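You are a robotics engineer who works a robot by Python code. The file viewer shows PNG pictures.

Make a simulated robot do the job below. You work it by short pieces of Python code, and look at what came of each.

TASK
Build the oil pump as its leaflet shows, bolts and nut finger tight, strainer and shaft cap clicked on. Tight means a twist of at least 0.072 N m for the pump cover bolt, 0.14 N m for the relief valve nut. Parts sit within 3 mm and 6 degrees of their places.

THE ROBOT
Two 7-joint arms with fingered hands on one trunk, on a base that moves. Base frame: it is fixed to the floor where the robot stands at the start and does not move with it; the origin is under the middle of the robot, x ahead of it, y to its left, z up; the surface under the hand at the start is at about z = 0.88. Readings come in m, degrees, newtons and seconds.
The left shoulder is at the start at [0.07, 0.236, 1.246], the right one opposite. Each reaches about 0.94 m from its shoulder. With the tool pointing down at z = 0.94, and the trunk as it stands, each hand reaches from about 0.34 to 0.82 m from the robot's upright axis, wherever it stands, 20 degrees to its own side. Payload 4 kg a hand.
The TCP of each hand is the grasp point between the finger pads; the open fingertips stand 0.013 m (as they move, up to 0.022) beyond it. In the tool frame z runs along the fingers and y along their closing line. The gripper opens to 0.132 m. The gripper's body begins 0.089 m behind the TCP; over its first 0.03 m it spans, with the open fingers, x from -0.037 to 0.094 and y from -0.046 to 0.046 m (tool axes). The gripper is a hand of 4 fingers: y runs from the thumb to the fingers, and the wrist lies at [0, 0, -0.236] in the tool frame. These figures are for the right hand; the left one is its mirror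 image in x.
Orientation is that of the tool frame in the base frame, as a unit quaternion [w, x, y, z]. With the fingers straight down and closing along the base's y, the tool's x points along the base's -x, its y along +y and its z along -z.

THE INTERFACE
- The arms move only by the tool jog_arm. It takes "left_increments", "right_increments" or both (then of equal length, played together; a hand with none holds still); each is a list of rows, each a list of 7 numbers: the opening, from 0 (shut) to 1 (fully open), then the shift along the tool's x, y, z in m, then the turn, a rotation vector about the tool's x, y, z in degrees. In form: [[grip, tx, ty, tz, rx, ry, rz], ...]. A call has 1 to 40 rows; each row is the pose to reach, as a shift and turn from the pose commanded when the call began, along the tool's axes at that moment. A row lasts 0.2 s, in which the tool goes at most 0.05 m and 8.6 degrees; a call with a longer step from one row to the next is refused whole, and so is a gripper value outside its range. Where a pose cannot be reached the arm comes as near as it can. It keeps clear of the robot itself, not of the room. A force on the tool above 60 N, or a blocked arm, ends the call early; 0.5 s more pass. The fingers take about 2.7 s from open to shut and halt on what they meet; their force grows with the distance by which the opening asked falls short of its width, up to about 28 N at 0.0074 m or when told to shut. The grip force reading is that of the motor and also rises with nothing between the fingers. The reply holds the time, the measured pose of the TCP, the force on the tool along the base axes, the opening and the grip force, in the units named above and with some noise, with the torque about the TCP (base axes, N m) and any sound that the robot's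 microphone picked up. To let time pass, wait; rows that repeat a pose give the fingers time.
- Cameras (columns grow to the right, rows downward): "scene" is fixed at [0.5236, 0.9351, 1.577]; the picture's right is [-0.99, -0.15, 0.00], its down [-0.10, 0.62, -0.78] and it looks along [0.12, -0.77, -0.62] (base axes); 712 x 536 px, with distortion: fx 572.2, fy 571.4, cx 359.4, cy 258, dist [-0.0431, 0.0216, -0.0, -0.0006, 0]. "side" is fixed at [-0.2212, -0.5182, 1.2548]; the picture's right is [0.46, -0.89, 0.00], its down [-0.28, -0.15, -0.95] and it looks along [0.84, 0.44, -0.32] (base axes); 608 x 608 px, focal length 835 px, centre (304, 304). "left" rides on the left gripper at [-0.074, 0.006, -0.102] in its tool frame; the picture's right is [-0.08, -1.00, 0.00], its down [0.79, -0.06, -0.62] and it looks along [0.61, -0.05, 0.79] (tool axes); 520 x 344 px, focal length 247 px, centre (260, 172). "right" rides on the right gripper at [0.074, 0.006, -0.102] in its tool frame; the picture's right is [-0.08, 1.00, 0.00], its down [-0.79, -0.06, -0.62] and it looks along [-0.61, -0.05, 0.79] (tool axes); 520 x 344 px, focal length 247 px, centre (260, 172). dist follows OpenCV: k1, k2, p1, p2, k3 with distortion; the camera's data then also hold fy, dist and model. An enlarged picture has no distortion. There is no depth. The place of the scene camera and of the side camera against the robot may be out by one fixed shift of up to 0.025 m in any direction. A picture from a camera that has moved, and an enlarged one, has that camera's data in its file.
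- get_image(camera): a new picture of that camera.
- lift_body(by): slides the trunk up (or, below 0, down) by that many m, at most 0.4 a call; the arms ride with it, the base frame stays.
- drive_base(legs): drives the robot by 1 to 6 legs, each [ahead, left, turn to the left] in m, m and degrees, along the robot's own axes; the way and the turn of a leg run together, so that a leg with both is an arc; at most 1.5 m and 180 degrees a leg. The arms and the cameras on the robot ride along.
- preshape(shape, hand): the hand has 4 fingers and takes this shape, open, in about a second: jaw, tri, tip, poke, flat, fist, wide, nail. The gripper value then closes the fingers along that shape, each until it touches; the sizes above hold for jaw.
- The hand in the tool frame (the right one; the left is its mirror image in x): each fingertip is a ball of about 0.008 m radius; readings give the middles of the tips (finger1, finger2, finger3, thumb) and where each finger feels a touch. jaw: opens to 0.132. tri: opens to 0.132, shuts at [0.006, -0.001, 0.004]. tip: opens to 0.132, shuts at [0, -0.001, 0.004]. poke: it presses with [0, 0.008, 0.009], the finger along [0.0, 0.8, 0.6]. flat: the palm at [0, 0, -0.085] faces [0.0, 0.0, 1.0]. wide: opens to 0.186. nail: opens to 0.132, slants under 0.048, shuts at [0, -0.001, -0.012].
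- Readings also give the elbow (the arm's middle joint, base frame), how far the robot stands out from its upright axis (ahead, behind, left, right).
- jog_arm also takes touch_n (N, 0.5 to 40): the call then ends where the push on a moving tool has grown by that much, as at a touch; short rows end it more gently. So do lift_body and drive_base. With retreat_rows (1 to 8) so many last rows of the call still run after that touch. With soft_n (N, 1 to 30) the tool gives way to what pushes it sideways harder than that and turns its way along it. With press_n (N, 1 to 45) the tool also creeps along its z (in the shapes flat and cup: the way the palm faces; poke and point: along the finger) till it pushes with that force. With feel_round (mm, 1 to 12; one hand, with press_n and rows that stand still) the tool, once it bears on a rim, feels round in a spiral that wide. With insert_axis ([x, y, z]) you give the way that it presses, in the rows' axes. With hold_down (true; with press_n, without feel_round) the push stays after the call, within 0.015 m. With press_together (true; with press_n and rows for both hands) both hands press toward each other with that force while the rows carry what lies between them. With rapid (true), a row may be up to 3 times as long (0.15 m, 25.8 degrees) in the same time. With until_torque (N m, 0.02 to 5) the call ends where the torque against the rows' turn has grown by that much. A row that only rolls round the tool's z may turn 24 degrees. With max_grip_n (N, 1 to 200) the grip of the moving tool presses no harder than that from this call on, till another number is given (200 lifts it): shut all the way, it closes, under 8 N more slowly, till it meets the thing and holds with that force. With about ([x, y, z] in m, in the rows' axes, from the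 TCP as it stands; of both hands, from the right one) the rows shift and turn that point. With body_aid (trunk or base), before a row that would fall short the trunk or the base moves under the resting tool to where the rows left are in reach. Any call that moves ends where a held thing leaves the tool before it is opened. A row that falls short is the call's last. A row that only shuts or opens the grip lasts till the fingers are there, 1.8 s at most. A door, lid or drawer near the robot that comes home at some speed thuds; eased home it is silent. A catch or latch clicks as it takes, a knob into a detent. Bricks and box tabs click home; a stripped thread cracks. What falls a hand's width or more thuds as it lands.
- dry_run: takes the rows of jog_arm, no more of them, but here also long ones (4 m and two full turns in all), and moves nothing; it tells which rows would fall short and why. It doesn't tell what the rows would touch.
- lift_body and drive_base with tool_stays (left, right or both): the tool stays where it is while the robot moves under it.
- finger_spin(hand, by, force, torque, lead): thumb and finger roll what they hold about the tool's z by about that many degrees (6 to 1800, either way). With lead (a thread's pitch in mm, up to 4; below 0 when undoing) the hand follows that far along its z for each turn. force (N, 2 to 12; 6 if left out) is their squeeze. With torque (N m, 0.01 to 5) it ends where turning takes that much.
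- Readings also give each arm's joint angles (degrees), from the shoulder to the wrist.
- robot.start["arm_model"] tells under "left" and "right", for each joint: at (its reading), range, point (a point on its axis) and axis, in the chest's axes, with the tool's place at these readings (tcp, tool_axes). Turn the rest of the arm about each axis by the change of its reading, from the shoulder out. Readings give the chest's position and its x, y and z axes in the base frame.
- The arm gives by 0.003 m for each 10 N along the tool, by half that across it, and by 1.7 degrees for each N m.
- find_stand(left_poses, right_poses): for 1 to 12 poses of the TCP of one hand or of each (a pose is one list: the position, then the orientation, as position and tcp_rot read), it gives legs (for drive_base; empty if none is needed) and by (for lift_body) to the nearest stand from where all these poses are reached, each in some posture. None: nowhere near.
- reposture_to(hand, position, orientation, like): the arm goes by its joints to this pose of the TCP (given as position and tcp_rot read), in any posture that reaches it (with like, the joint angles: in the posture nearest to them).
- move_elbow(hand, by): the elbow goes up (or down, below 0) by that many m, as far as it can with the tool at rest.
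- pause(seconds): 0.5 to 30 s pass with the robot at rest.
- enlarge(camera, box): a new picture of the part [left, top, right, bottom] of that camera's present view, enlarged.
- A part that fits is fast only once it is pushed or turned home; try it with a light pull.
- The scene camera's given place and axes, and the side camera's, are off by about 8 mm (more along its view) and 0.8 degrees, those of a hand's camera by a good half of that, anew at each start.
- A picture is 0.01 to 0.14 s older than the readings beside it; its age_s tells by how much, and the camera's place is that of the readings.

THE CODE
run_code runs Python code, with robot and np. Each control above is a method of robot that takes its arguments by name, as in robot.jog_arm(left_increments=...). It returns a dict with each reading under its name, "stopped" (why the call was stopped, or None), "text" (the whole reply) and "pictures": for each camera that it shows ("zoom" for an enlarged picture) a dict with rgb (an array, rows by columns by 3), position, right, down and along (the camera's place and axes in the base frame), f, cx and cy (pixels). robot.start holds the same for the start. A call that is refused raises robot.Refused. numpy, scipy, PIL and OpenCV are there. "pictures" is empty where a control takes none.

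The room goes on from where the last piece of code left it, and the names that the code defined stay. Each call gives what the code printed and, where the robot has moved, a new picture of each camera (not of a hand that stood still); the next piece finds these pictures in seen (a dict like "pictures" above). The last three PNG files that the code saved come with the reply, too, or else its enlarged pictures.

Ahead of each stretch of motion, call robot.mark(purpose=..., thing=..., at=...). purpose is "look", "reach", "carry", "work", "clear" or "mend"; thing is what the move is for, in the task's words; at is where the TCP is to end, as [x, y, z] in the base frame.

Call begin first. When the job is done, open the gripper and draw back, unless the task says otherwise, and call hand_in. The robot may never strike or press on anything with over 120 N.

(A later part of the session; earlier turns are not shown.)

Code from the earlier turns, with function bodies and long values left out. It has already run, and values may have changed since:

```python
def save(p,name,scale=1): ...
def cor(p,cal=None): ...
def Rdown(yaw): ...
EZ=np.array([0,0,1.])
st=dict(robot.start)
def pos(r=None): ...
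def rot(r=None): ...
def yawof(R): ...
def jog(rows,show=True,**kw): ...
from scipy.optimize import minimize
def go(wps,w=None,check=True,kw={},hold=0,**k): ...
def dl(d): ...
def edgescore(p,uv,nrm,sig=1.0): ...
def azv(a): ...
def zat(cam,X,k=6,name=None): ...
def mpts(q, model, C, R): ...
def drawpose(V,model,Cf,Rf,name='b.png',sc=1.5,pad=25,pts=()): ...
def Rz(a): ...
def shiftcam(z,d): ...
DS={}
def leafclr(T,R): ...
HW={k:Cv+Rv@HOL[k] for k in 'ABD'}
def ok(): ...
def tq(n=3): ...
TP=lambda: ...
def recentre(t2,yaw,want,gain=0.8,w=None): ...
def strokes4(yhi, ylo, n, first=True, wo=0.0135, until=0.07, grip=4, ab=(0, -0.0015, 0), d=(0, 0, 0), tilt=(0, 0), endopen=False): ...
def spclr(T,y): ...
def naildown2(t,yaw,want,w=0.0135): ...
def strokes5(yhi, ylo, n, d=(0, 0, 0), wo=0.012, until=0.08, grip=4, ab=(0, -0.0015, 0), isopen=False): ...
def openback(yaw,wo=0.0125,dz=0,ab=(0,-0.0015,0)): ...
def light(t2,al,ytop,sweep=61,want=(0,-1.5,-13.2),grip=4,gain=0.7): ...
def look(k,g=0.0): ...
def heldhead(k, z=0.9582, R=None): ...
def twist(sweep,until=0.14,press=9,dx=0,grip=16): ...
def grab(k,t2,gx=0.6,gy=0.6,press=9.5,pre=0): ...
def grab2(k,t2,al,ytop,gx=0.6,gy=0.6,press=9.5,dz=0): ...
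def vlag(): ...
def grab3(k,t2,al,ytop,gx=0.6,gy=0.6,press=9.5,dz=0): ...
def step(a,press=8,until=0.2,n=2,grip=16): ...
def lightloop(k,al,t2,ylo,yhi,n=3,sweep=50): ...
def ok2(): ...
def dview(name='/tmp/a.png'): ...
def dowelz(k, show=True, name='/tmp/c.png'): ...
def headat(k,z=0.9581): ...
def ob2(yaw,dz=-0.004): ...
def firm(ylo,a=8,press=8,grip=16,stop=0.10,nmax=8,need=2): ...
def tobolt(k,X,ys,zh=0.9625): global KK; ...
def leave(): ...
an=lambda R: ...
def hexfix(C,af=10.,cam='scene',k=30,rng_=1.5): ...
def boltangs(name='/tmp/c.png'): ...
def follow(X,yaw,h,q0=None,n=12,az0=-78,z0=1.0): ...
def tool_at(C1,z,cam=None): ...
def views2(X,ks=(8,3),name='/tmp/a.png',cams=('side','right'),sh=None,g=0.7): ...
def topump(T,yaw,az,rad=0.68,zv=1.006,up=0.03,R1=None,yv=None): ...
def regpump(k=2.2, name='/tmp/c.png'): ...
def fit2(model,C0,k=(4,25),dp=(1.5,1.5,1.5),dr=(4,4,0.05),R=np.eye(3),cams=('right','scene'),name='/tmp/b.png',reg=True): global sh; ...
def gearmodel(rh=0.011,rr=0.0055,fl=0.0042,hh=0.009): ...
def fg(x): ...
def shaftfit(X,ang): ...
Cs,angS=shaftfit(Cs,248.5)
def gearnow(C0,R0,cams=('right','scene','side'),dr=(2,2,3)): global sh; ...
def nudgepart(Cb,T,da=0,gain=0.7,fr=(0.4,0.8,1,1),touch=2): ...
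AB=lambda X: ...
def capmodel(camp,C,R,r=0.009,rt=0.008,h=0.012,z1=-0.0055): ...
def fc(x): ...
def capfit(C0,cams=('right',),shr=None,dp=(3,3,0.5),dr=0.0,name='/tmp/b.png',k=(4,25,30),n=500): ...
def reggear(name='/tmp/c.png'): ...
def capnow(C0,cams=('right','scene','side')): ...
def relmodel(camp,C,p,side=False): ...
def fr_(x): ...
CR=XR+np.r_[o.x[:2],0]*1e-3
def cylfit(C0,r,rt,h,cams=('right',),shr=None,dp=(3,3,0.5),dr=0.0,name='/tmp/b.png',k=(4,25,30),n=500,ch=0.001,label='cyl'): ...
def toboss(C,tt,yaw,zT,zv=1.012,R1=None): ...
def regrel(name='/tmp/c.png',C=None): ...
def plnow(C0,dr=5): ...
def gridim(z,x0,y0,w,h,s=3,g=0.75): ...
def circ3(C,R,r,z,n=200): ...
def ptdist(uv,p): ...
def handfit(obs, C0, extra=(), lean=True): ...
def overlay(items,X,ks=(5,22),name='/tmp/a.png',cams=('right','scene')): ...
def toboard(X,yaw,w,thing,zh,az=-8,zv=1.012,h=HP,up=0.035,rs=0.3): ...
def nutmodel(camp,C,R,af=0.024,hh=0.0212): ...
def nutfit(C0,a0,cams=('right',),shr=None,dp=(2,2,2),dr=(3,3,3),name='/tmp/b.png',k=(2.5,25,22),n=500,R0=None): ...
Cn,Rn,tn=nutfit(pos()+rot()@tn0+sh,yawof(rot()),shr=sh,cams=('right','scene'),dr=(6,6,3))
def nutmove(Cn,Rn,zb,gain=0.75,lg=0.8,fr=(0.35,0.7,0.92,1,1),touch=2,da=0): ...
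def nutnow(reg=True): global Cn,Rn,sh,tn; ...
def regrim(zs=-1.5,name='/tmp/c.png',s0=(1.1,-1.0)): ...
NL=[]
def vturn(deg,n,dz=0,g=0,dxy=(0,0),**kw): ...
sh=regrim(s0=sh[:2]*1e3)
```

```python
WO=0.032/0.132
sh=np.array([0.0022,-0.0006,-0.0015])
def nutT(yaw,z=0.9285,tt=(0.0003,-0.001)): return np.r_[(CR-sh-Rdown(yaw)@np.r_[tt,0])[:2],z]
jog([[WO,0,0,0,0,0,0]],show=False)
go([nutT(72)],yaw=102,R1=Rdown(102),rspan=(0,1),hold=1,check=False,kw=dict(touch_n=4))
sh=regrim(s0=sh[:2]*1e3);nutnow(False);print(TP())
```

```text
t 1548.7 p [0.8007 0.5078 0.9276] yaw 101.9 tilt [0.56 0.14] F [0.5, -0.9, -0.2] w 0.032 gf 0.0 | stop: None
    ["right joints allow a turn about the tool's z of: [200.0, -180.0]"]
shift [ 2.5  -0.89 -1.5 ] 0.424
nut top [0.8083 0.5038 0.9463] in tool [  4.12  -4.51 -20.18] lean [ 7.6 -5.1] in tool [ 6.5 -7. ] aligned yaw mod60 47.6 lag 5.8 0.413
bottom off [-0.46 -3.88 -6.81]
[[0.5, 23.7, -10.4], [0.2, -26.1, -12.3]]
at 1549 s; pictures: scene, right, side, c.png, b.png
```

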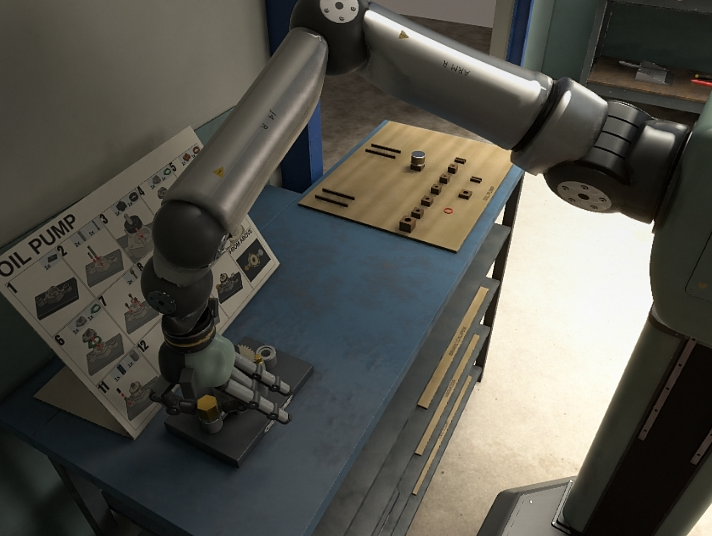

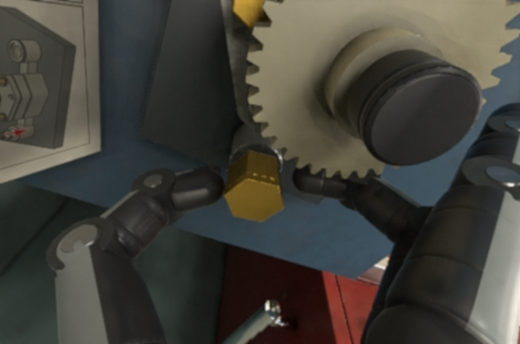

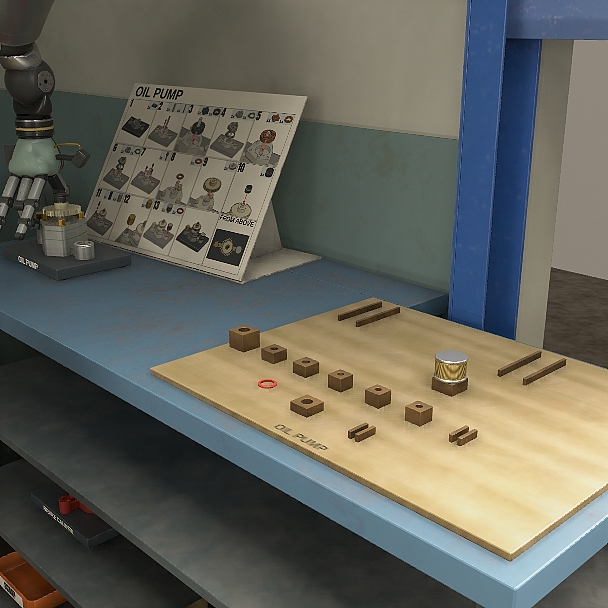

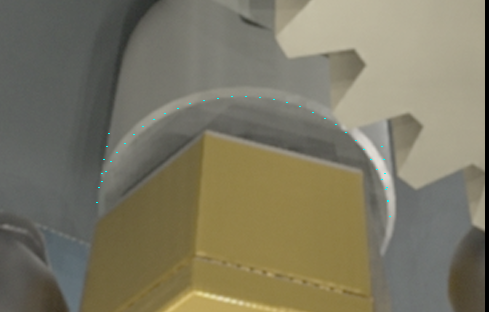

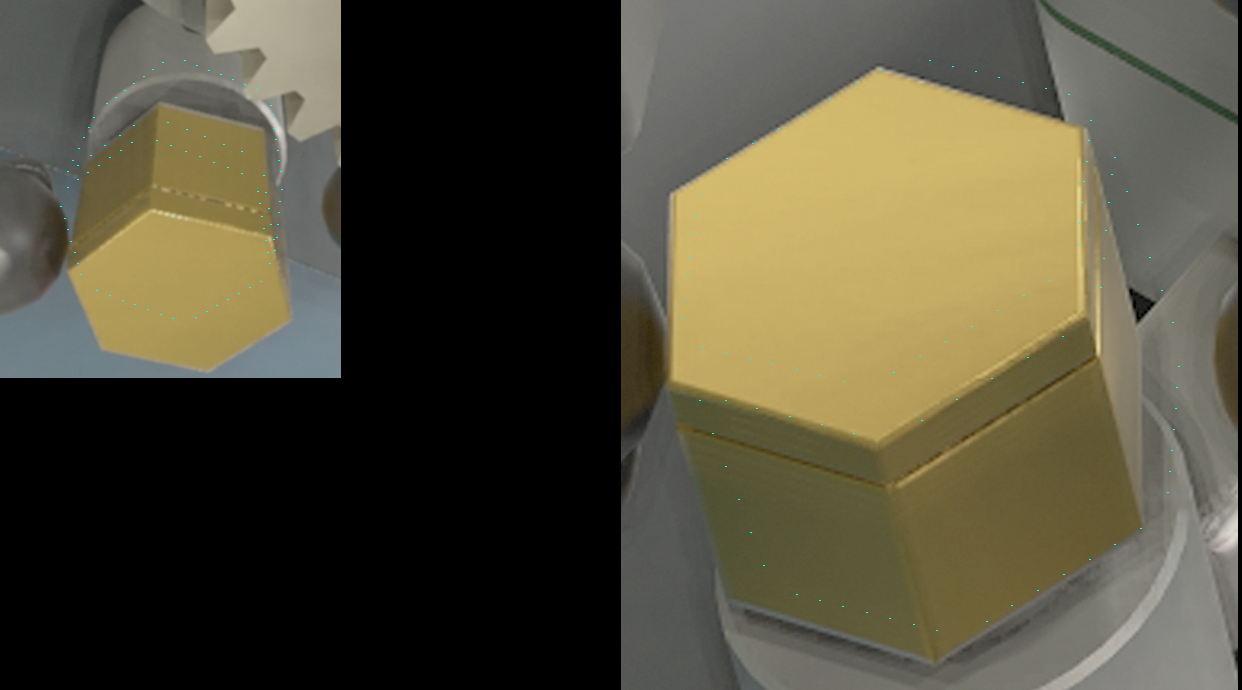

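```python
NZ=[0.951]
def nutscene(name=None):
    C0=np.r_[CR[:2],NZ[0]];z=shiftcam(zat('scene',C0-[0,0,0.01],22),DS['scene']);q=cor(z);cp=np.array(q['position'])
    def f(x,sig):
        C=C0+[x[2]*1e-3,0,x[0]*1e-3];R=Rz(x[1]+90);return -edgescore(z,*mpts(q,nutmodel(cp,C,R),C,R),sig).mean()
    c=min(([dz,a,0] for dz in np.arange(-3,1.1,0.5) for a in range(0,60,3)),key=lambda x:f(x,2.5))
    o=minimize(f,np.array(c,float),args=(1.3,),method='Nelder-Mead',options=dict(initial_simplex=np.array(c)+np.vstack([np.zeros(3),np.diag([.3,1.5,.3])]),xatol=0.02))
    C=C0+[o.x[2]*1e-3,0,o.x[0]*1e-3];R=Rz(o.x[1]+90)
    if name: drawpose({'scene':z},nutmodel(cp,C,R),C,R,name,1.2,40)
    print('scene: top %.2f dx %.2f angle %.1f score %.2f'%(C[2]*1e3,o.x[2],o.x[1]%60,-o.fun));return C[2],o.x[1]%60,-o.fun
def nuthand(name=None):
    C0=np.r_[CR[:2],NZ[0]]-sh;z=zat('right',C0-[0,0,0.008],2.5);q=cor(z);cp=np.array(q['position'])
    def f(x,sig):
        C=C0+np.r_[x[:2],x[3]]*1e-3;R=Rz(x[2]+90);return -edgescore(z,*mpts(q,nutmodel(cp,C,R),C,R),sig).mean()
    g=np.arange(-4,4.1,1.0)
    cs=sorted(([i,j,a,0] for i in g for j in g for a in range(0,60,6)),key=lambda x:f(np.array(x),3.0))[:2]
    o=min((minimize(f,np.array(c,float),args=(1.3,),method='Nelder-Mead',options=dict(initial_simplex=np.array(c)+np.vstack([np.zeros(4),np.diag([.4,.4,2,.5])]),xatol=0.03)) for c in cs),key=lambda o:o.fun)
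    C=C0+np.r_[o.x[:2],o.x[3]]*1e-3;R=Rz(o.x[2]+90)
    if name: drawpose({'right':z},nutmodel(cp,C,R),C,R,name,1.5,60)
    t=rot().T@(C-pos());lag=(o.x[2]-yawof(rot())+30)%60-30
    print('hand: tool',(t*1e3).round(1),'aligned %.1f lag %.1f score %.2f'%(o.x[2]%60,lag,-o.fun));return t,lag,-o.fun
nutscene('/tmp/b.png');t,lag,_=nuthand('/tmp/c.png')
```

```text
scene: top 951.23 dx -0.16 angle 49.3 score 0.38
hand: tool [ -0.7  -2.9 -25.6] aligned 51.0 lag 9.1 score 0.37
at 1549 s; pictures: b.png, c.png
```

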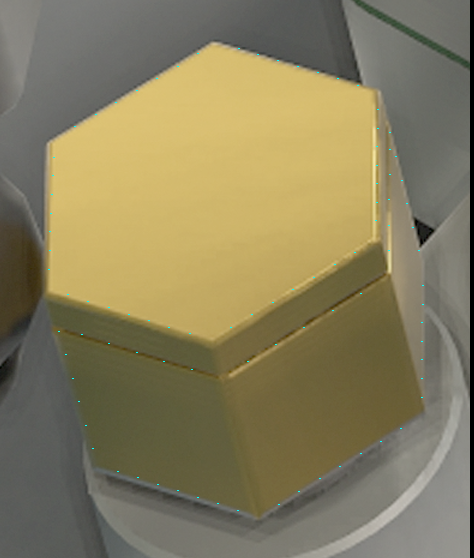

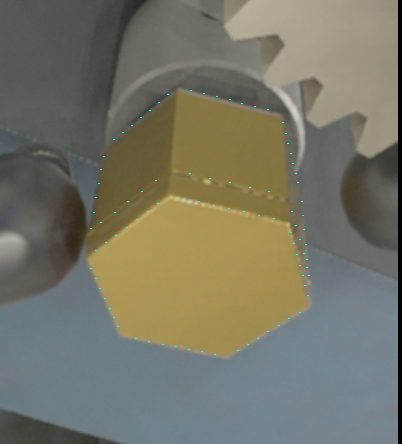

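```python
def ncycle(t=None,deg=60,grip=5,gain=0.6,back=True,dz=0,want=(0.0003,-0.0014),tqlim=None):
    d=np.zeros(3) if t is None else np.clip(np.r_[(t[:2]-np.array(want))*gain,dz],-0.0015,0.0015)
    d=[float(v) for v in d];rows=[]
    if np.linalg.norm(d)>0.0004: rows.append([WO-0.02]+d+[0,0,0])
    else: d=[0,0,0]
    rows.append([0]+d+[0,0,0]);n=int(np.ceil(deg/16))
    rows+=[[0]+d+[0,0,float(deg*f)] for f in (np.sin(np.pi/2*np.arange(1,n+1)/n)*0.35+0.65*np.arange(1,n+1)/n)]
    kw=dict(max_grip_n=grip)
    if tqlim: kw['until_torque']=tqlim
    y0=yawof(rot());jog(rows,show=False,**kw);y1=yawof(rot())
    print('t %.1f yaw %.1f->%.1f w %.4f gf %.1f F %s T %s'%(st['time_s'],y0,y1,st['right_grip_width'],st['right_grip_force'],st['right_ft_force'],st['right_ft_torque']),st['stopped'] or '',[l for l in st['text'].split('\n') if 'heard' in l])
def nback(y=102):
    a=yawof(rot())-y;n=int(np.ceil(abs(a)/21))
    jog([[WO,0,0,0,0,0,0]]+[[WO,0,0,0,0,0,float(a*(i+1)/n)] for i in range(n)],show=False)
    if st['stopped']: print('back:',st['stopped'])
ncycle(t)
t,lag,_=nuthand('/tmp/c.png')
views2(np.r_[CR[:2],0.94],ks=(10,1.5),cams=('side','right'),sh=sh)
```

```text
t 1551.0 yaw 101.9->41.8 w 0.0199 gf 5.0 F [-0.8, 2.2, 0.5] T [-0.03, -0.03, 0.07]  []
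hand: tool [  0.5  -1.2 -25.1] aligned 51.0 lag 9.2 score 0.40
at 1551 s; pictures: scene, right, side, c.png, a.png
```

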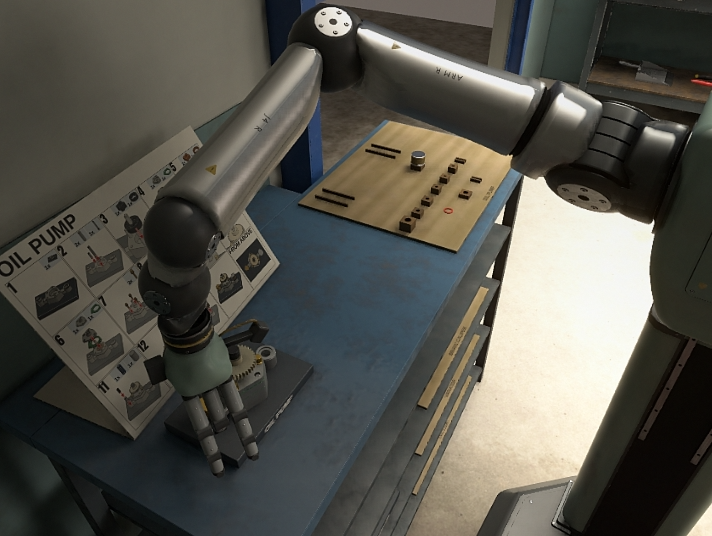

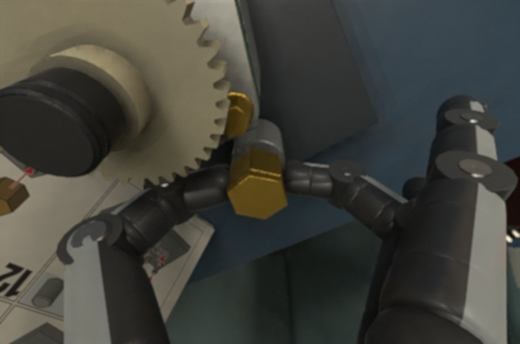

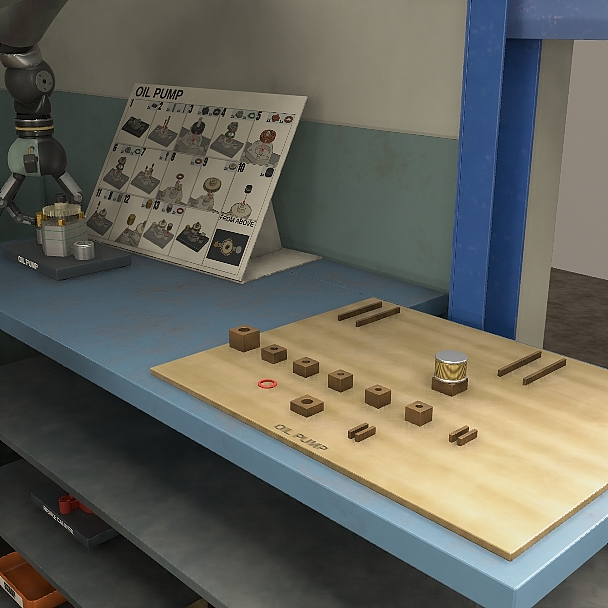

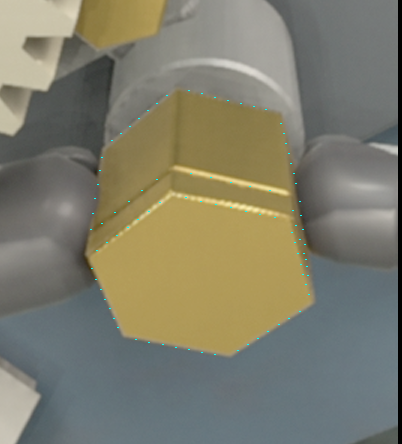

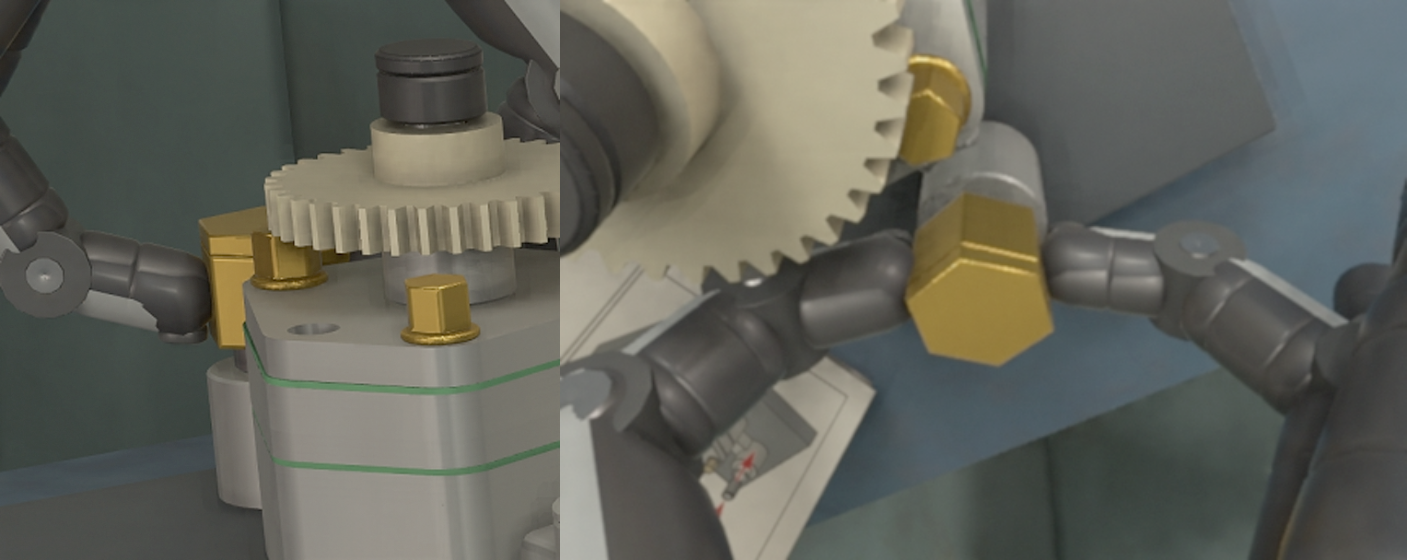

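```python
def nloop(n,grip=5,zstop=0.9462):
    for i in range(n):
        nback()
        if st['stopped']: return False
        z,a,s_=nutscene()
        if s_>0.25: NZ[0]=z
        NL.append((st['time_s'],z,a))
        t,lag,sc=nuthand()
        if z<zstop or sc<0.25 or not -5<lag<16: print('pause');return False
        ncycle(t,grip=grip)
        if st['stopped'] or not 0.0185<st['right_grip_width']<0.0225 or np.hypot(*st['right_ft_force'][:2])>5: print('check');return False
    return True
nloop(4)
t,lag,_=nuthand('/tmp/c.png')
```

```text
scene: top 951.09 dx -0.26 angle 50.4 score 0.38
hand: tool [ -0.   -0.9 -24.1] aligned 51.5 lag 9.2 score 0.37
t 1555.4 yaw 102.3->41.9 w 0.0217 gf 4.2 F [-2.5, 1.4, 0.3] T [-0.01, 0.01, 0.03]  []
scene: top 950.79 dx -0.21 angle 51.3 score 0.38
hand: tool [  1.2  -0.7 -25. ] aligned 52.7 lag 10.7 score 0.37
t 1559.9 yaw 101.9->41.8 w 0.0201 gf 5.1 F [0.3, 3.5, 0.6] T [-0.03, 0.01, 0.01]  []
scene: top 950.54 dx -0.18 angle 51.9 score 0.38
hand: tool [ -0.6  -1.  -25.6] aligned 54.0 lag 11.8 score 0.37
t 1564.3 yaw 102.2->41.8 w 0.0212 gf 5.2 F [-3.5, 0.5, -1.0] T [0.0, -0.01, 0.04]  []
scene: top 950.28 dx -0.18 angle 51.9 score 0.38
hand: tool [  0.5  -1.3 -23.2] aligned 53.6 lag 11.1 score 0.37
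t 1568.5 yaw 102.5->41.9 w 0.0205 gf 5.2 F [-2.8, 2.0, 0.0] T [0.02, 0.01, 0.02]  []
hand: tool [ -0.3  -0.9 -23.6] aligned 52.8 lag 10.9 score 0.39
at 1568 s; pictures: scene, side, c.png
```

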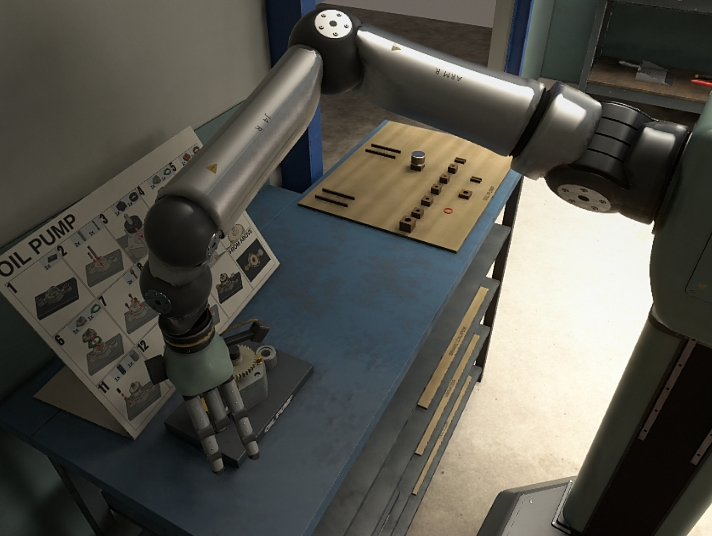

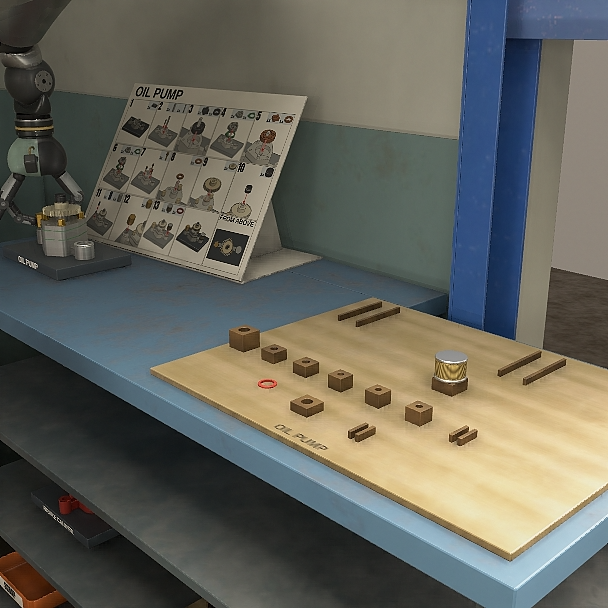

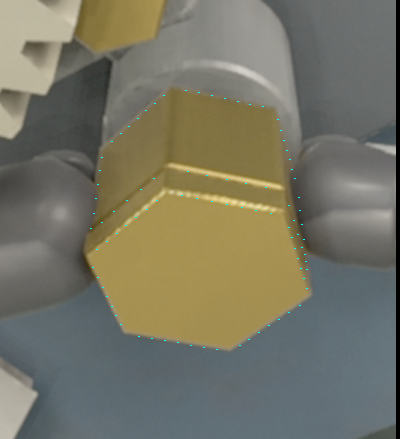

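```python
ncycle.__defaults__=(None,60,5,0.6,True,0,(0.0003,-0.0020),None)
nloop(8)
t,lag,_=nuthand('/tmp/c.png')
```

```text
scene: top 950.06 dx -0.23 angle 51.8 score 0.38
hand: tool [  0.3  -0.8 -22.9] aligned 53.7 lag 11.4 score 0.37
t 1572.8 yaw 102.3->42.3 w 0.0205 gf 5.3 F [-1.5, 0.9, 1.5] T [0.0, 0.01, 0.02]  []
scene: top 949.73 dx -0.11 angle 54.4 score 0.39
hand: tool [  1.1  -2.2 -24.6] aligned 55.2 lag 13.1 score 0.37
t 1577.8 yaw 102.2->42.1 w 0.0215 gf 5.2 F [-1.4, 2.0, -0.1] T [0.01, 0.04, -0.02]  []
scene: top 949.55 dx -0.14 angle 54.1 score 0.38
hand: tool [ -0.7  -1.5 -23.2] aligned 55.2 lag 13.2 score 0.38
t 1582.2 yaw 101.9->41.9 w 0.0220 gf 4.9 F [-1.3, 1.1, 0.7] T [0.01, 0.03, 0.02]  []
scene: top 949.21 dx -0.03 angle 57.6 score 0.39
hand: tool [  0.8  -2.6 -24.4] aligned 57.2 lag 15.0 score 0.38
t 1586.6 yaw 102.2->41.7 w 0.0215 gf 4.7 F [-2.0, 2.8, 0.5] T [-0.01, 0.0, 0.01]  []
scene: top 948.96 dx -0.05 angle 57.6 score 0.40
hand: tool [  0.8  -1.6 -23.7] aligned 58.2 lag 15.4 score 0.38
t 1590.8 yaw 102.8->42.2 w 0.0212 gf 4.9 F [-2.1, 2.2, -0.3] T [-0.04, -0.05, 0.01]  []
scene: top 948.75 dx -0.09 angle 57.0 score 0.40
hand: tool [  0.1  -1.7 -22.7] aligned 57.6 lag 15.5 score 0.38
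t 1594.8 yaw 102.2->41.8 w 0.0226 gf 4.9 F [-1.5, 0.4, 0.6] T [0.04, -0.01, 0.02]  []
check
hand: tool [  0.2  -1.  -23.1] aligned 2.9 lag 21.1 score 0.37
at 1595 s; pictures: scene, side, c.png
```

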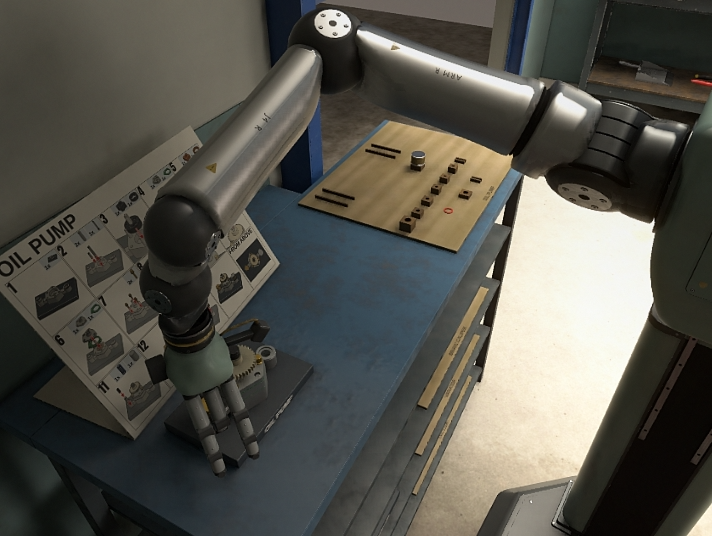

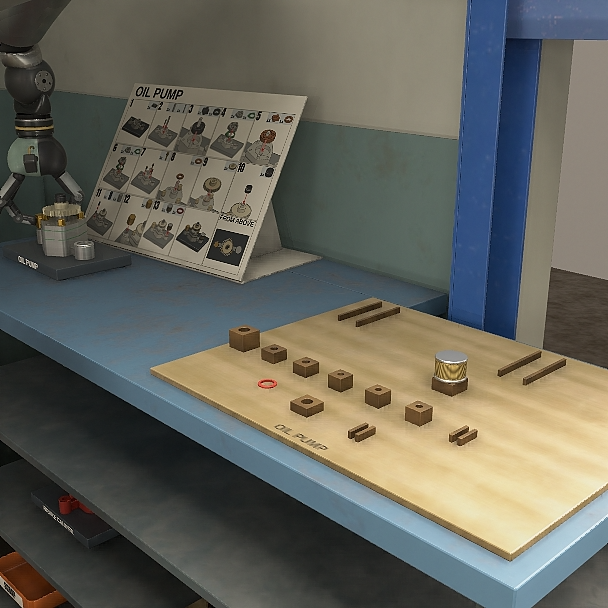

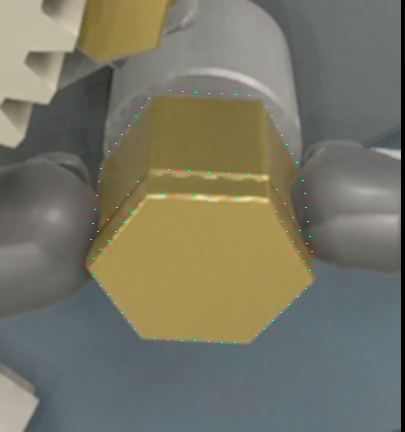

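```python
for k,v in HW.items():
    d=np.array(v[:2])-CR[:2];print(k,np.round(v,4),'dist %.1f az %.1f'%(np.linalg.norm(d)*1e3,np.degrees(np.arctan2(d[1],d[0]))))
for y in (30,35,40,42,102,106,110,115):
    out=[]
    for a in (y+90,y-90):
        u=azv(a)[:2];out.append(min(round(float(np.linalg.norm(np.array(v[:2])-CR[:2]-u*np.clip((np.array(v[:2])-CR[:2])@u,0.02,0.07))*1e3),1) for v in HW.values()))
    T=np.r_[CR[:2],0.9275];sp=[round(float(np.linalg.norm((T+Rdown(y)@np.array([0.023,yy,0]))[:2]-Cs[:2])*1e3)) for yy in (0.05,0.07,0.09)]
    print(y,'finger,thumb line to nearest hole',out,'spare finger to shaft',sp,round(leafclr(T,Rdown(y)),4))
```

```text
A [0.8141 0.4367 0.9486] dist 73.3 az -83.6
B [0.7595 0.4266 0.9486] dist 95.0 az -119.2
D [0.7782 0.4789 0.9486] dist 41.3 az -132.2
30 finger,thumb line to nearest hole [51.1, 29.3] spare finger to shaft [97, 116, 135] 0.0218
35 finger,thumb line to nearest hole [49.7, 35.0] spare finger to shaft [93, 112, 132] 0.0192
40 finger,thumb line to nearest hole [48.3, 40.5] spare finger to shaft [90, 109, 128] 0.0171
42 finger,thumb line to nearest hole [47.7, 42.6] spare finger to shaft [88, 107, 126] 0.0165
102 finger,thumb line to nearest hole [24.1, 58.7] spare finger to shaft [37, 49, 65] 0.0148
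106 finger,thumb line to nearest hole [21.7, 59.2] spare finger to shaft [33, 44, 60] 0.0154
110 finger,thumb line to nearest hole [19.2, 59.7] spare finger to shaft [29, 40, 56] 0.0164
115 finger,thumb line to nearest hole [16.0, 60.2] spare finger to shaft [24, 34, 50] 0.0182
at 1595 s; pictures: none, as the robot has not moved
```

```python
nback(70)
t,lag,_=nuthand();ncycle(t,deg=yawof(rot())-42,grip=6)
t,lag,_=nuthand()
def nloop(n,grip=6,zstop=0.9462):
    for i in range(n):
        nback(102.5)
        if st['stopped']: return False
        z,a,s_=nutscene()
        if s_>0.25: NZ[0]=z
        NL.append((st['time_s'],z,a))
        t,lag,sc=nuthand()
        if z<zstop or sc<0.25 or not -13<lag<17: print('pause');return False
        ncycle(t,grip=grip,deg=yawof(rot())-42)
        if st['stopped'] or not 0.0185<st['right_grip_width']<0.0228 or np.hypot(*st['right_ft_force'][:2])>5: print('check');return False
    return True
nloop(7)
t,lag,_=nuthand('/tmp/c.png')
```

```text
hand: tool [  1.  -1. -23.] aligned 4.9 lag -5.6 score 0.37
t 1598.9 yaw 70.5->41.7 w 0.0203 gf 6.4 F [-1.7, 1.1, 0.5] T [-0.05, -0.01, 0.03]  []
hand: tool [ -1.6  -1.1 -22.4] aligned 40.3 lag -1.4 score 0.39
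scene: top 948.45 dx -0.13 angle 39.6 score 0.38
hand: tool [ -0.   -3.1 -22.9] aligned 40.4 lag -2.5 score 0.39
t 1603.3 yaw 102.9->41.7 w 0.0197 gf 5.9 F [-1.7, 1.1, 0.7] T [-0.02, -0.02, 0.02]  []
scene: top 948.25 dx -0.20 angle 47.4 score 0.38
hand: tool [  0.6  -2.1 -23.7] aligned 47.3 lag 4.8 score 0.38
t 1607.8 yaw 102.5->41.8 w 0.0197 gf 5.9 F [0.6, 1.6, -0.1] T [-0.05, 0.01, 0.01]  []
scene: top 948.05 dx -0.22 angle 47.9 score 0.39
hand: tool [  0.7  -2.  -22.1] aligned 48.6 lag 5.8 score 0.37
t 1612.3 yaw 102.8->41.6 w 0.0196 gf 6.6 F [-3.6, 2.2, -0.6] T [-0.01, -0.03, 0.03]  []
scene: top 947.77 dx -0.16 angle 48.3 score 0.39
hand: tool [  0.6  -1.9 -21.1] aligned 48.1 lag 5.2 score 0.38
t 1616.9 yaw 102.9->41.6 w 0.0195 gf 5.9 F [-1.2, 3.0, 0.7] T [-0.01, -0.01, 0.03]  []
scene: top 947.53 dx -0.18 angle 47.8 score 0.39
hand: tool [  0.9  -2.6 -21.8] aligned 48.3 lag 5.2 score 0.37
t 1621.7 yaw 103.1->41.5 w 0.0191 gf 5.8 F [-2.9, 2.0, 0.4] T [0.0, 0.01, 0.05]  []
scene: top 947.30 dx -0.21 angle 47.5 score 0.39
hand: tool [ -0.4  -1.6 -20.2] aligned 48.4 lag 5.4 score 0.38
t 1626.0 yaw 103.1->41.7 w 0.0204 gf 6.3 F [-2.3, 2.1, 1.5] T [-0.01, 0.0, 0.02]  []
scene: top 947.06 dx -0.25 angle 50.0 score 0.39
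hand: tool [ -0.1  -2.2 -21.1] aligned 49.9 lag 7.2 score 0.36
t 1630.6 yaw 102.8->41.6 w 0.0190 gf 6.1 F [-1.5, 3.1, 0.5] T [-0.01, 0.0, 0.03]  []
hand: tool [  1.4  -1.1 -21.9] aligned 51.1 lag 9.5 score 0.41
at 1631 s; pictures: scene, right, side, c.png
```

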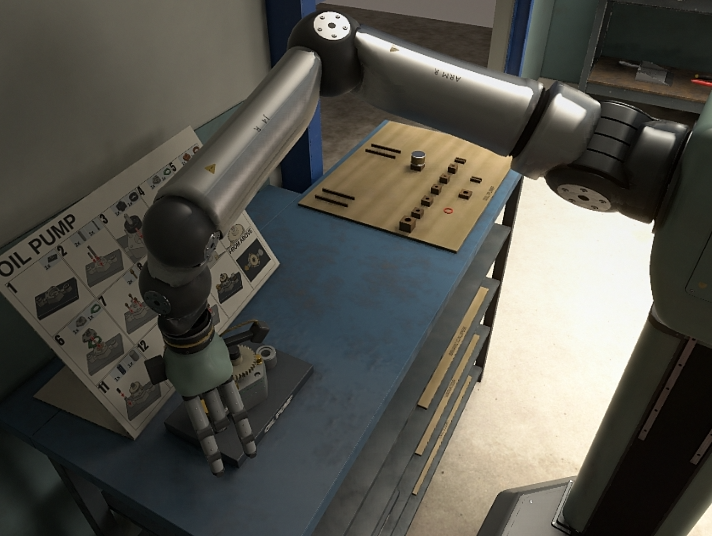

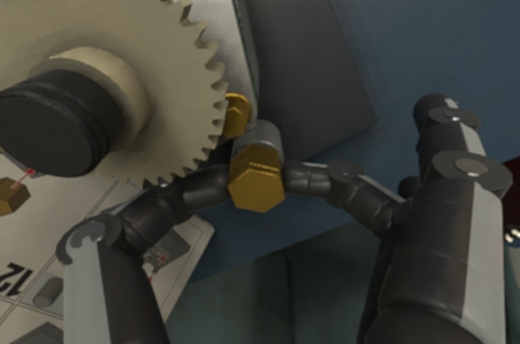

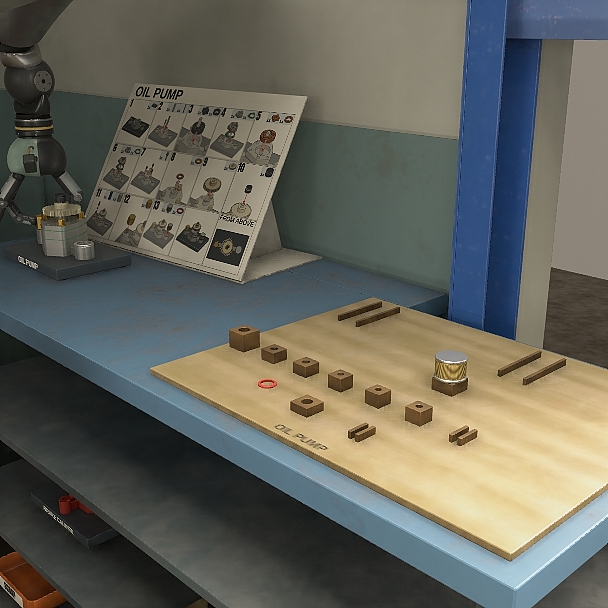

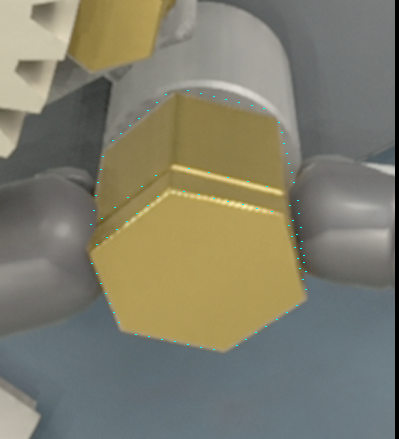

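```python
nloop(4,zstop=0.944)
t,lag,_=nuthand('/tmp/c.png')
save(zat('side',np.r_[CR[:2],0.928],30),'a.png')
```

```text
scene: top 946.78 dx -0.22 angle 49.2 score 0.39
hand: tool [ -0.2  -1.7 -20.5] aligned 50.5 lag 7.9 score 0.37
t 1634.9 yaw 102.7->41.9 w 0.0206 gf 6.1 F [-3.0, 0.7, -0.5] T [0.03, -0.03, 0.03]  []
scene: top 946.49 dx -0.18 angle 50.7 score 0.39
hand: tool [  1.   -2.8 -20.4] aligned 53.2 lag 10.4 score 0.37
t 1639.5 yaw 102.8->41.2 w 0.0207 gf 6.0 F [-1.9, 1.8, 0.5] T [-0.03, 0.01, 0.02]  []
scene: top 946.29 dx -0.19 angle 50.4 score 0.39
hand: tool [  0.5  -1.2 -20.2] aligned 51.2 lag 8.1 score 0.36
t 1644.1 yaw 103.1->41.7 w 0.0203 gf 5.3 F [0.9, 2.8, 0.9] T [-0.03, 0.02, 0.04]  []
scene: top 946.07 dx -0.21 angle 49.8 score 0.39
hand: tool [  0.3  -2.4 -21.2] aligned 51.0 lag 8.2 score 0.36
t 1648.5 yaw 102.8->41.5 w 0.0198 gf 5.6 F [-3.1, 1.8, 0.7] T [0.01, -0.01, 0.05]  []
hand: tool [  1.1  -0.9 -21.9] aligned 50.5 lag 9.0 score 0.42
at 1649 s; pictures: scene, side, c.png, a.png
```

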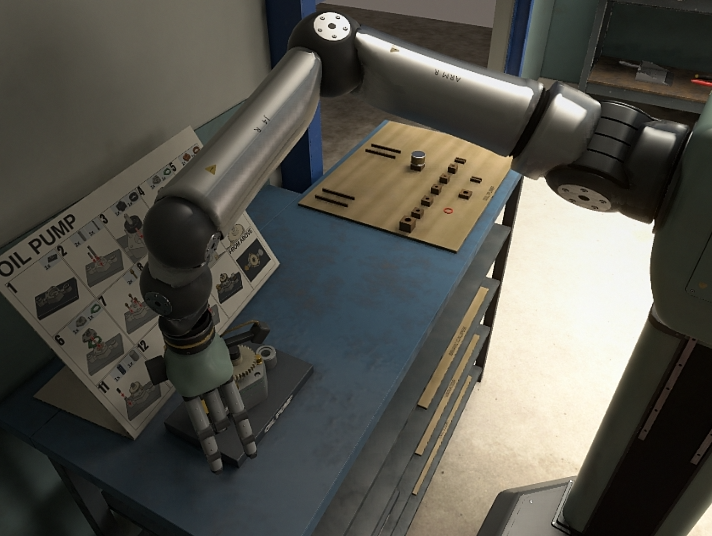

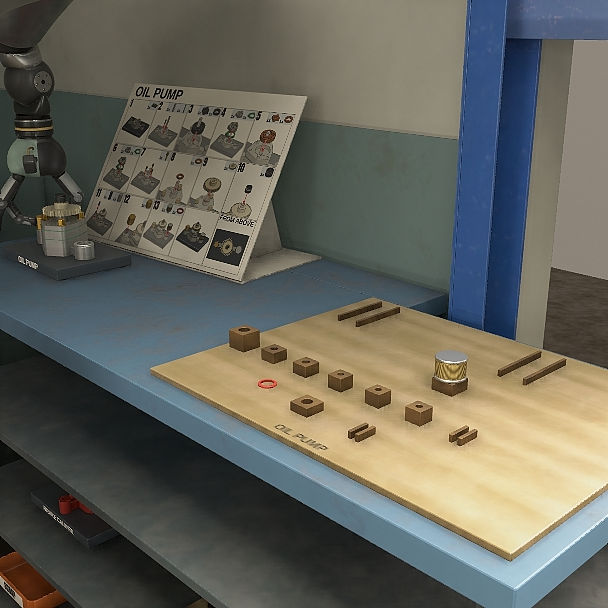

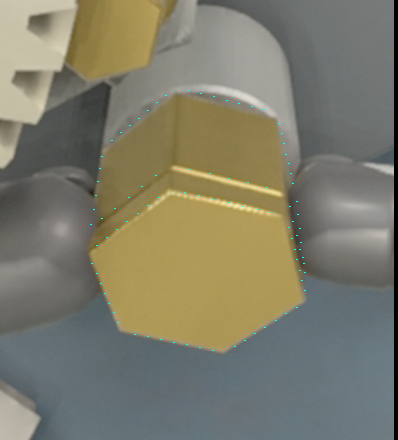

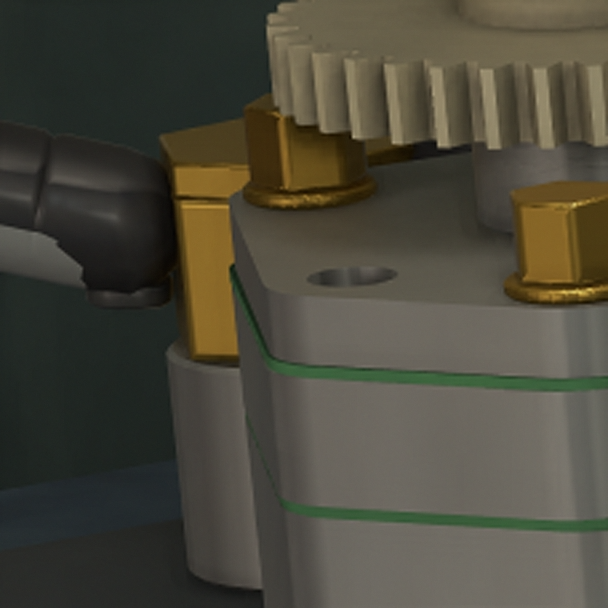

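```python
def nslow(grip=7,lim=0.11):
    nback(102.5);z,a,s_=nutscene()
    if s_>0.25: NZ[0]=z
    NL.append((st['time_s'],z,a));t,lag,sc=nuthand()
    d=[float(v) for v in np.clip(np.r_[(t[:2]-np.array([0.0003,-0.002]))*0.6,0],-0.0015,0.0015)];deg=yawof(rot())-42
    jog([[WO-0.02]+d+[0,0,0],[0]+d+[0,0,0]]+[[0]+d+[0,0,float(deg*(i+1)/7)] for i in range(7)],show=False,max_grip_n=grip,until_torque=lim)
    print('t %.1f yaw %.1f w %.4f gf %.1f F %s T %s'%(st['time_s'],yawof(rot()),st['right_grip_width'],st['right_grip_force'],st['right_ft_force'],st['right_ft_torque']),st['stopped'] or '')
    t,lag,_=nuthand('/tmp/c.png');return lag
for i in range(3):
    lag=nslow()
    if st['stopped'] or not 0<lag<14 or st['right_ft_torque'][2]>0.08: break
```

```text
scene: top 945.83 dx -0.24 angle 49.4 score 0.38
hand: tool [ -0.7  -2.5 -21. ] aligned 50.0 lag 6.9 score 0.37
t 1654.2 yaw 41.8 w 0.0202 gf 7.1 F [-1.1, 1.8, 0.4] T [0.05, 0.02, 0.12] stopped in row 9 (right hand): the torque grew by the amount asked; the commanded pose is now the measured one
hand: tool [  1.2  -0.7 -21.5] aligned 53.9 lag 12.1 score 0.41
at 1654 s; pictures: scene, side, c.png
```

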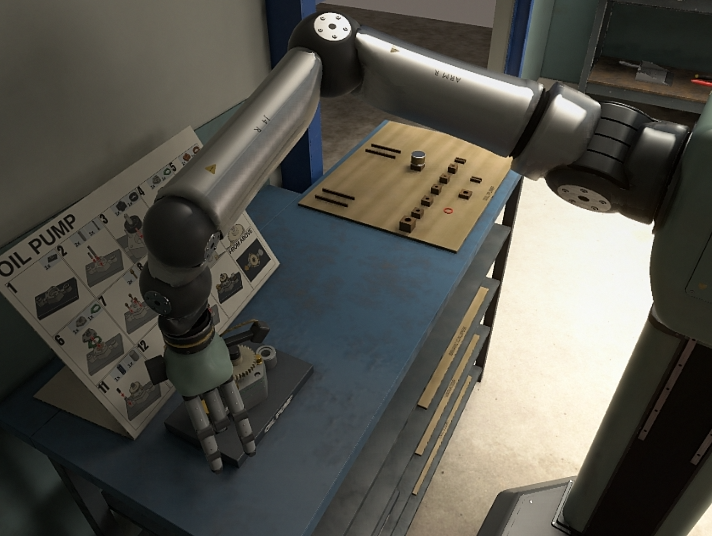

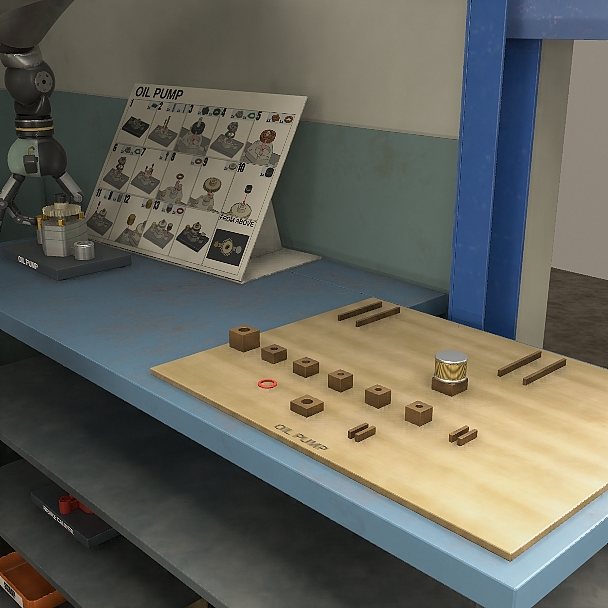

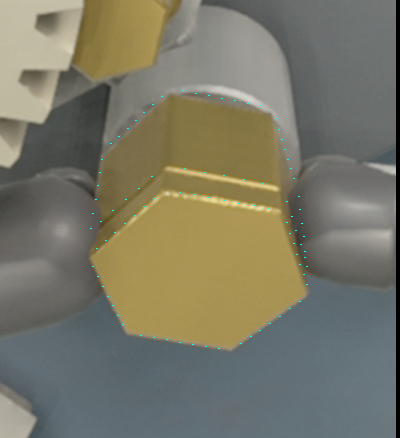

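```python
nback(103.0);z,a,s_=nutscene();NZ[0]=z;t,lag,sc=nuthand();print('zero',st['right_ft_torque'])
d=[float(v) for v in np.clip(np.r_[(t[:2]-np.array([0.0003,-0.0022]))*0.6,0],-0.0015,0.0015)]
jog([[WO-0.02]+d+[0,0,0],[0]+d+[0,0,0],[0]+d+[0,0,3],[0]+d+[0,0,6]],max_grip_n=13,until_torque=0.2)
tq(2);t,lag,_=nuthand('/tmp/c.png');nutscene()
```

```text
scene: top 945.52 dx -0.20 angle 52.7 score 0.39
hand: tool [  1.4  -2.8 -20.9] aligned 54.6 lag 11.0 score 0.37
zero [-0.01, 0.02, 0.02]
t 1658.2 p [0.8025 0.5097 0.9272] yaw 97.5 tilt [-0.02  0.32] F [-3.1, 0.5, 2.7] w 0.02 gf 13.3 | stop: None
    ['right_touch: [-, [-0.0044, 0.0122, -0.0062], -, [0.0022, -0.0144, -0.0125]]', "right joints allow a turn about the tool's z of: [190.0, -180.0]"]
tz [0.23, 0.2, 0.19] 0.207 F [-3.5, 0.8, 1.9]
hand: tool [  0.7  -1.6 -20.5] aligned 50.1 lag 12.5 score 0.38
scene: top 945.58 dx -0.20 angle 49.9 score 0.40
at 1659 s; pictures: scene, right, side, c.png
```

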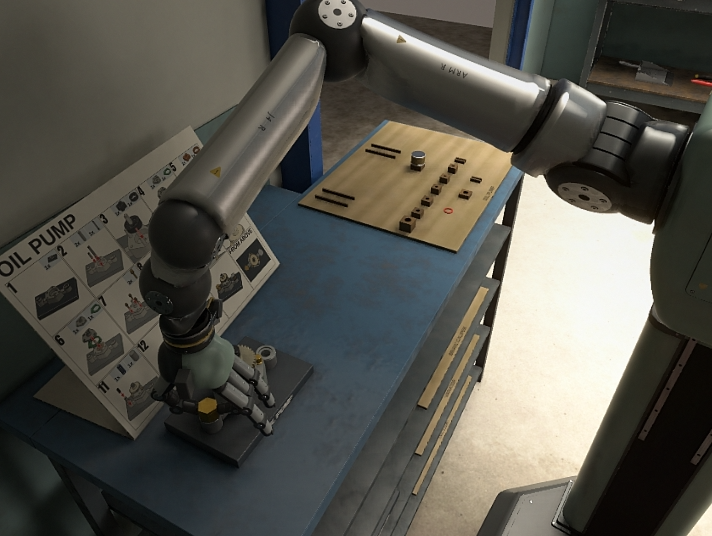

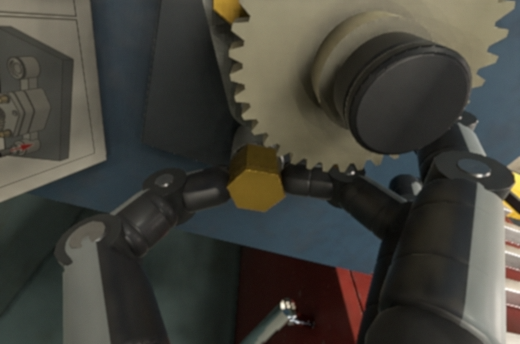

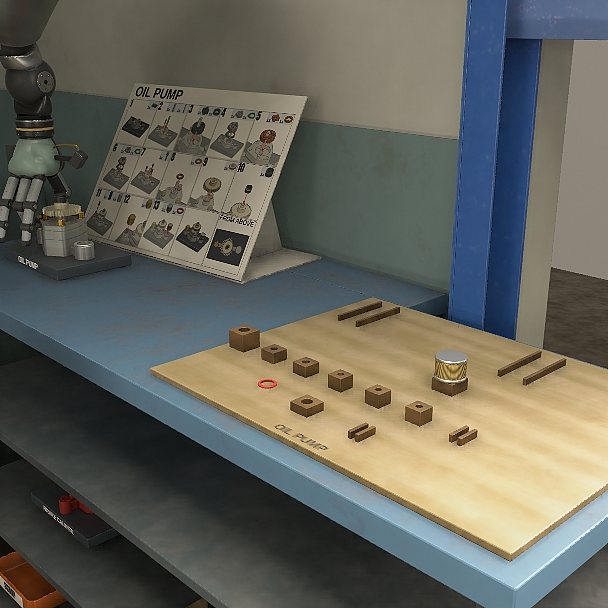

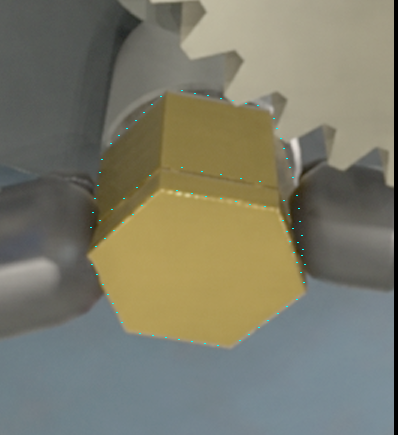

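```python
jog([[0,0,0.0003,0,0,0,1.3],[0,0,0.0005,0,0,0,2.6]],max_grip_n=14.5)
tq(3);t,lag,_=nuthand('/tmp/c.png');nutscene()
```

```text
t 1659.8 p [0.8024 0.5097 0.9273] yaw 95.1 tilt [0.15 0.17] F [-2.3, 2.0, 0.7] w 0.0199 gf 14.3 | stop: None
    ['right_touch: [-, [-0.0044, 0.0121, -0.0061], -, [0.0015, -0.0139, -0.0112]]', "right joints allow a turn about the tool's z of: [190.0, -180.0]"]
tz [0.2, 0.21, 0.21, 0.18] 0.2 F [-2.3, 0.9, 0.1]
hand: tool [  0.5  -1.7 -20.5] aligned 48.1 lag 13.2 score 0.37
scene: top 945.55 dx -0.15 angle 48.0 score 0.39
at 1661 s; pictures: scene, side, c.png
```

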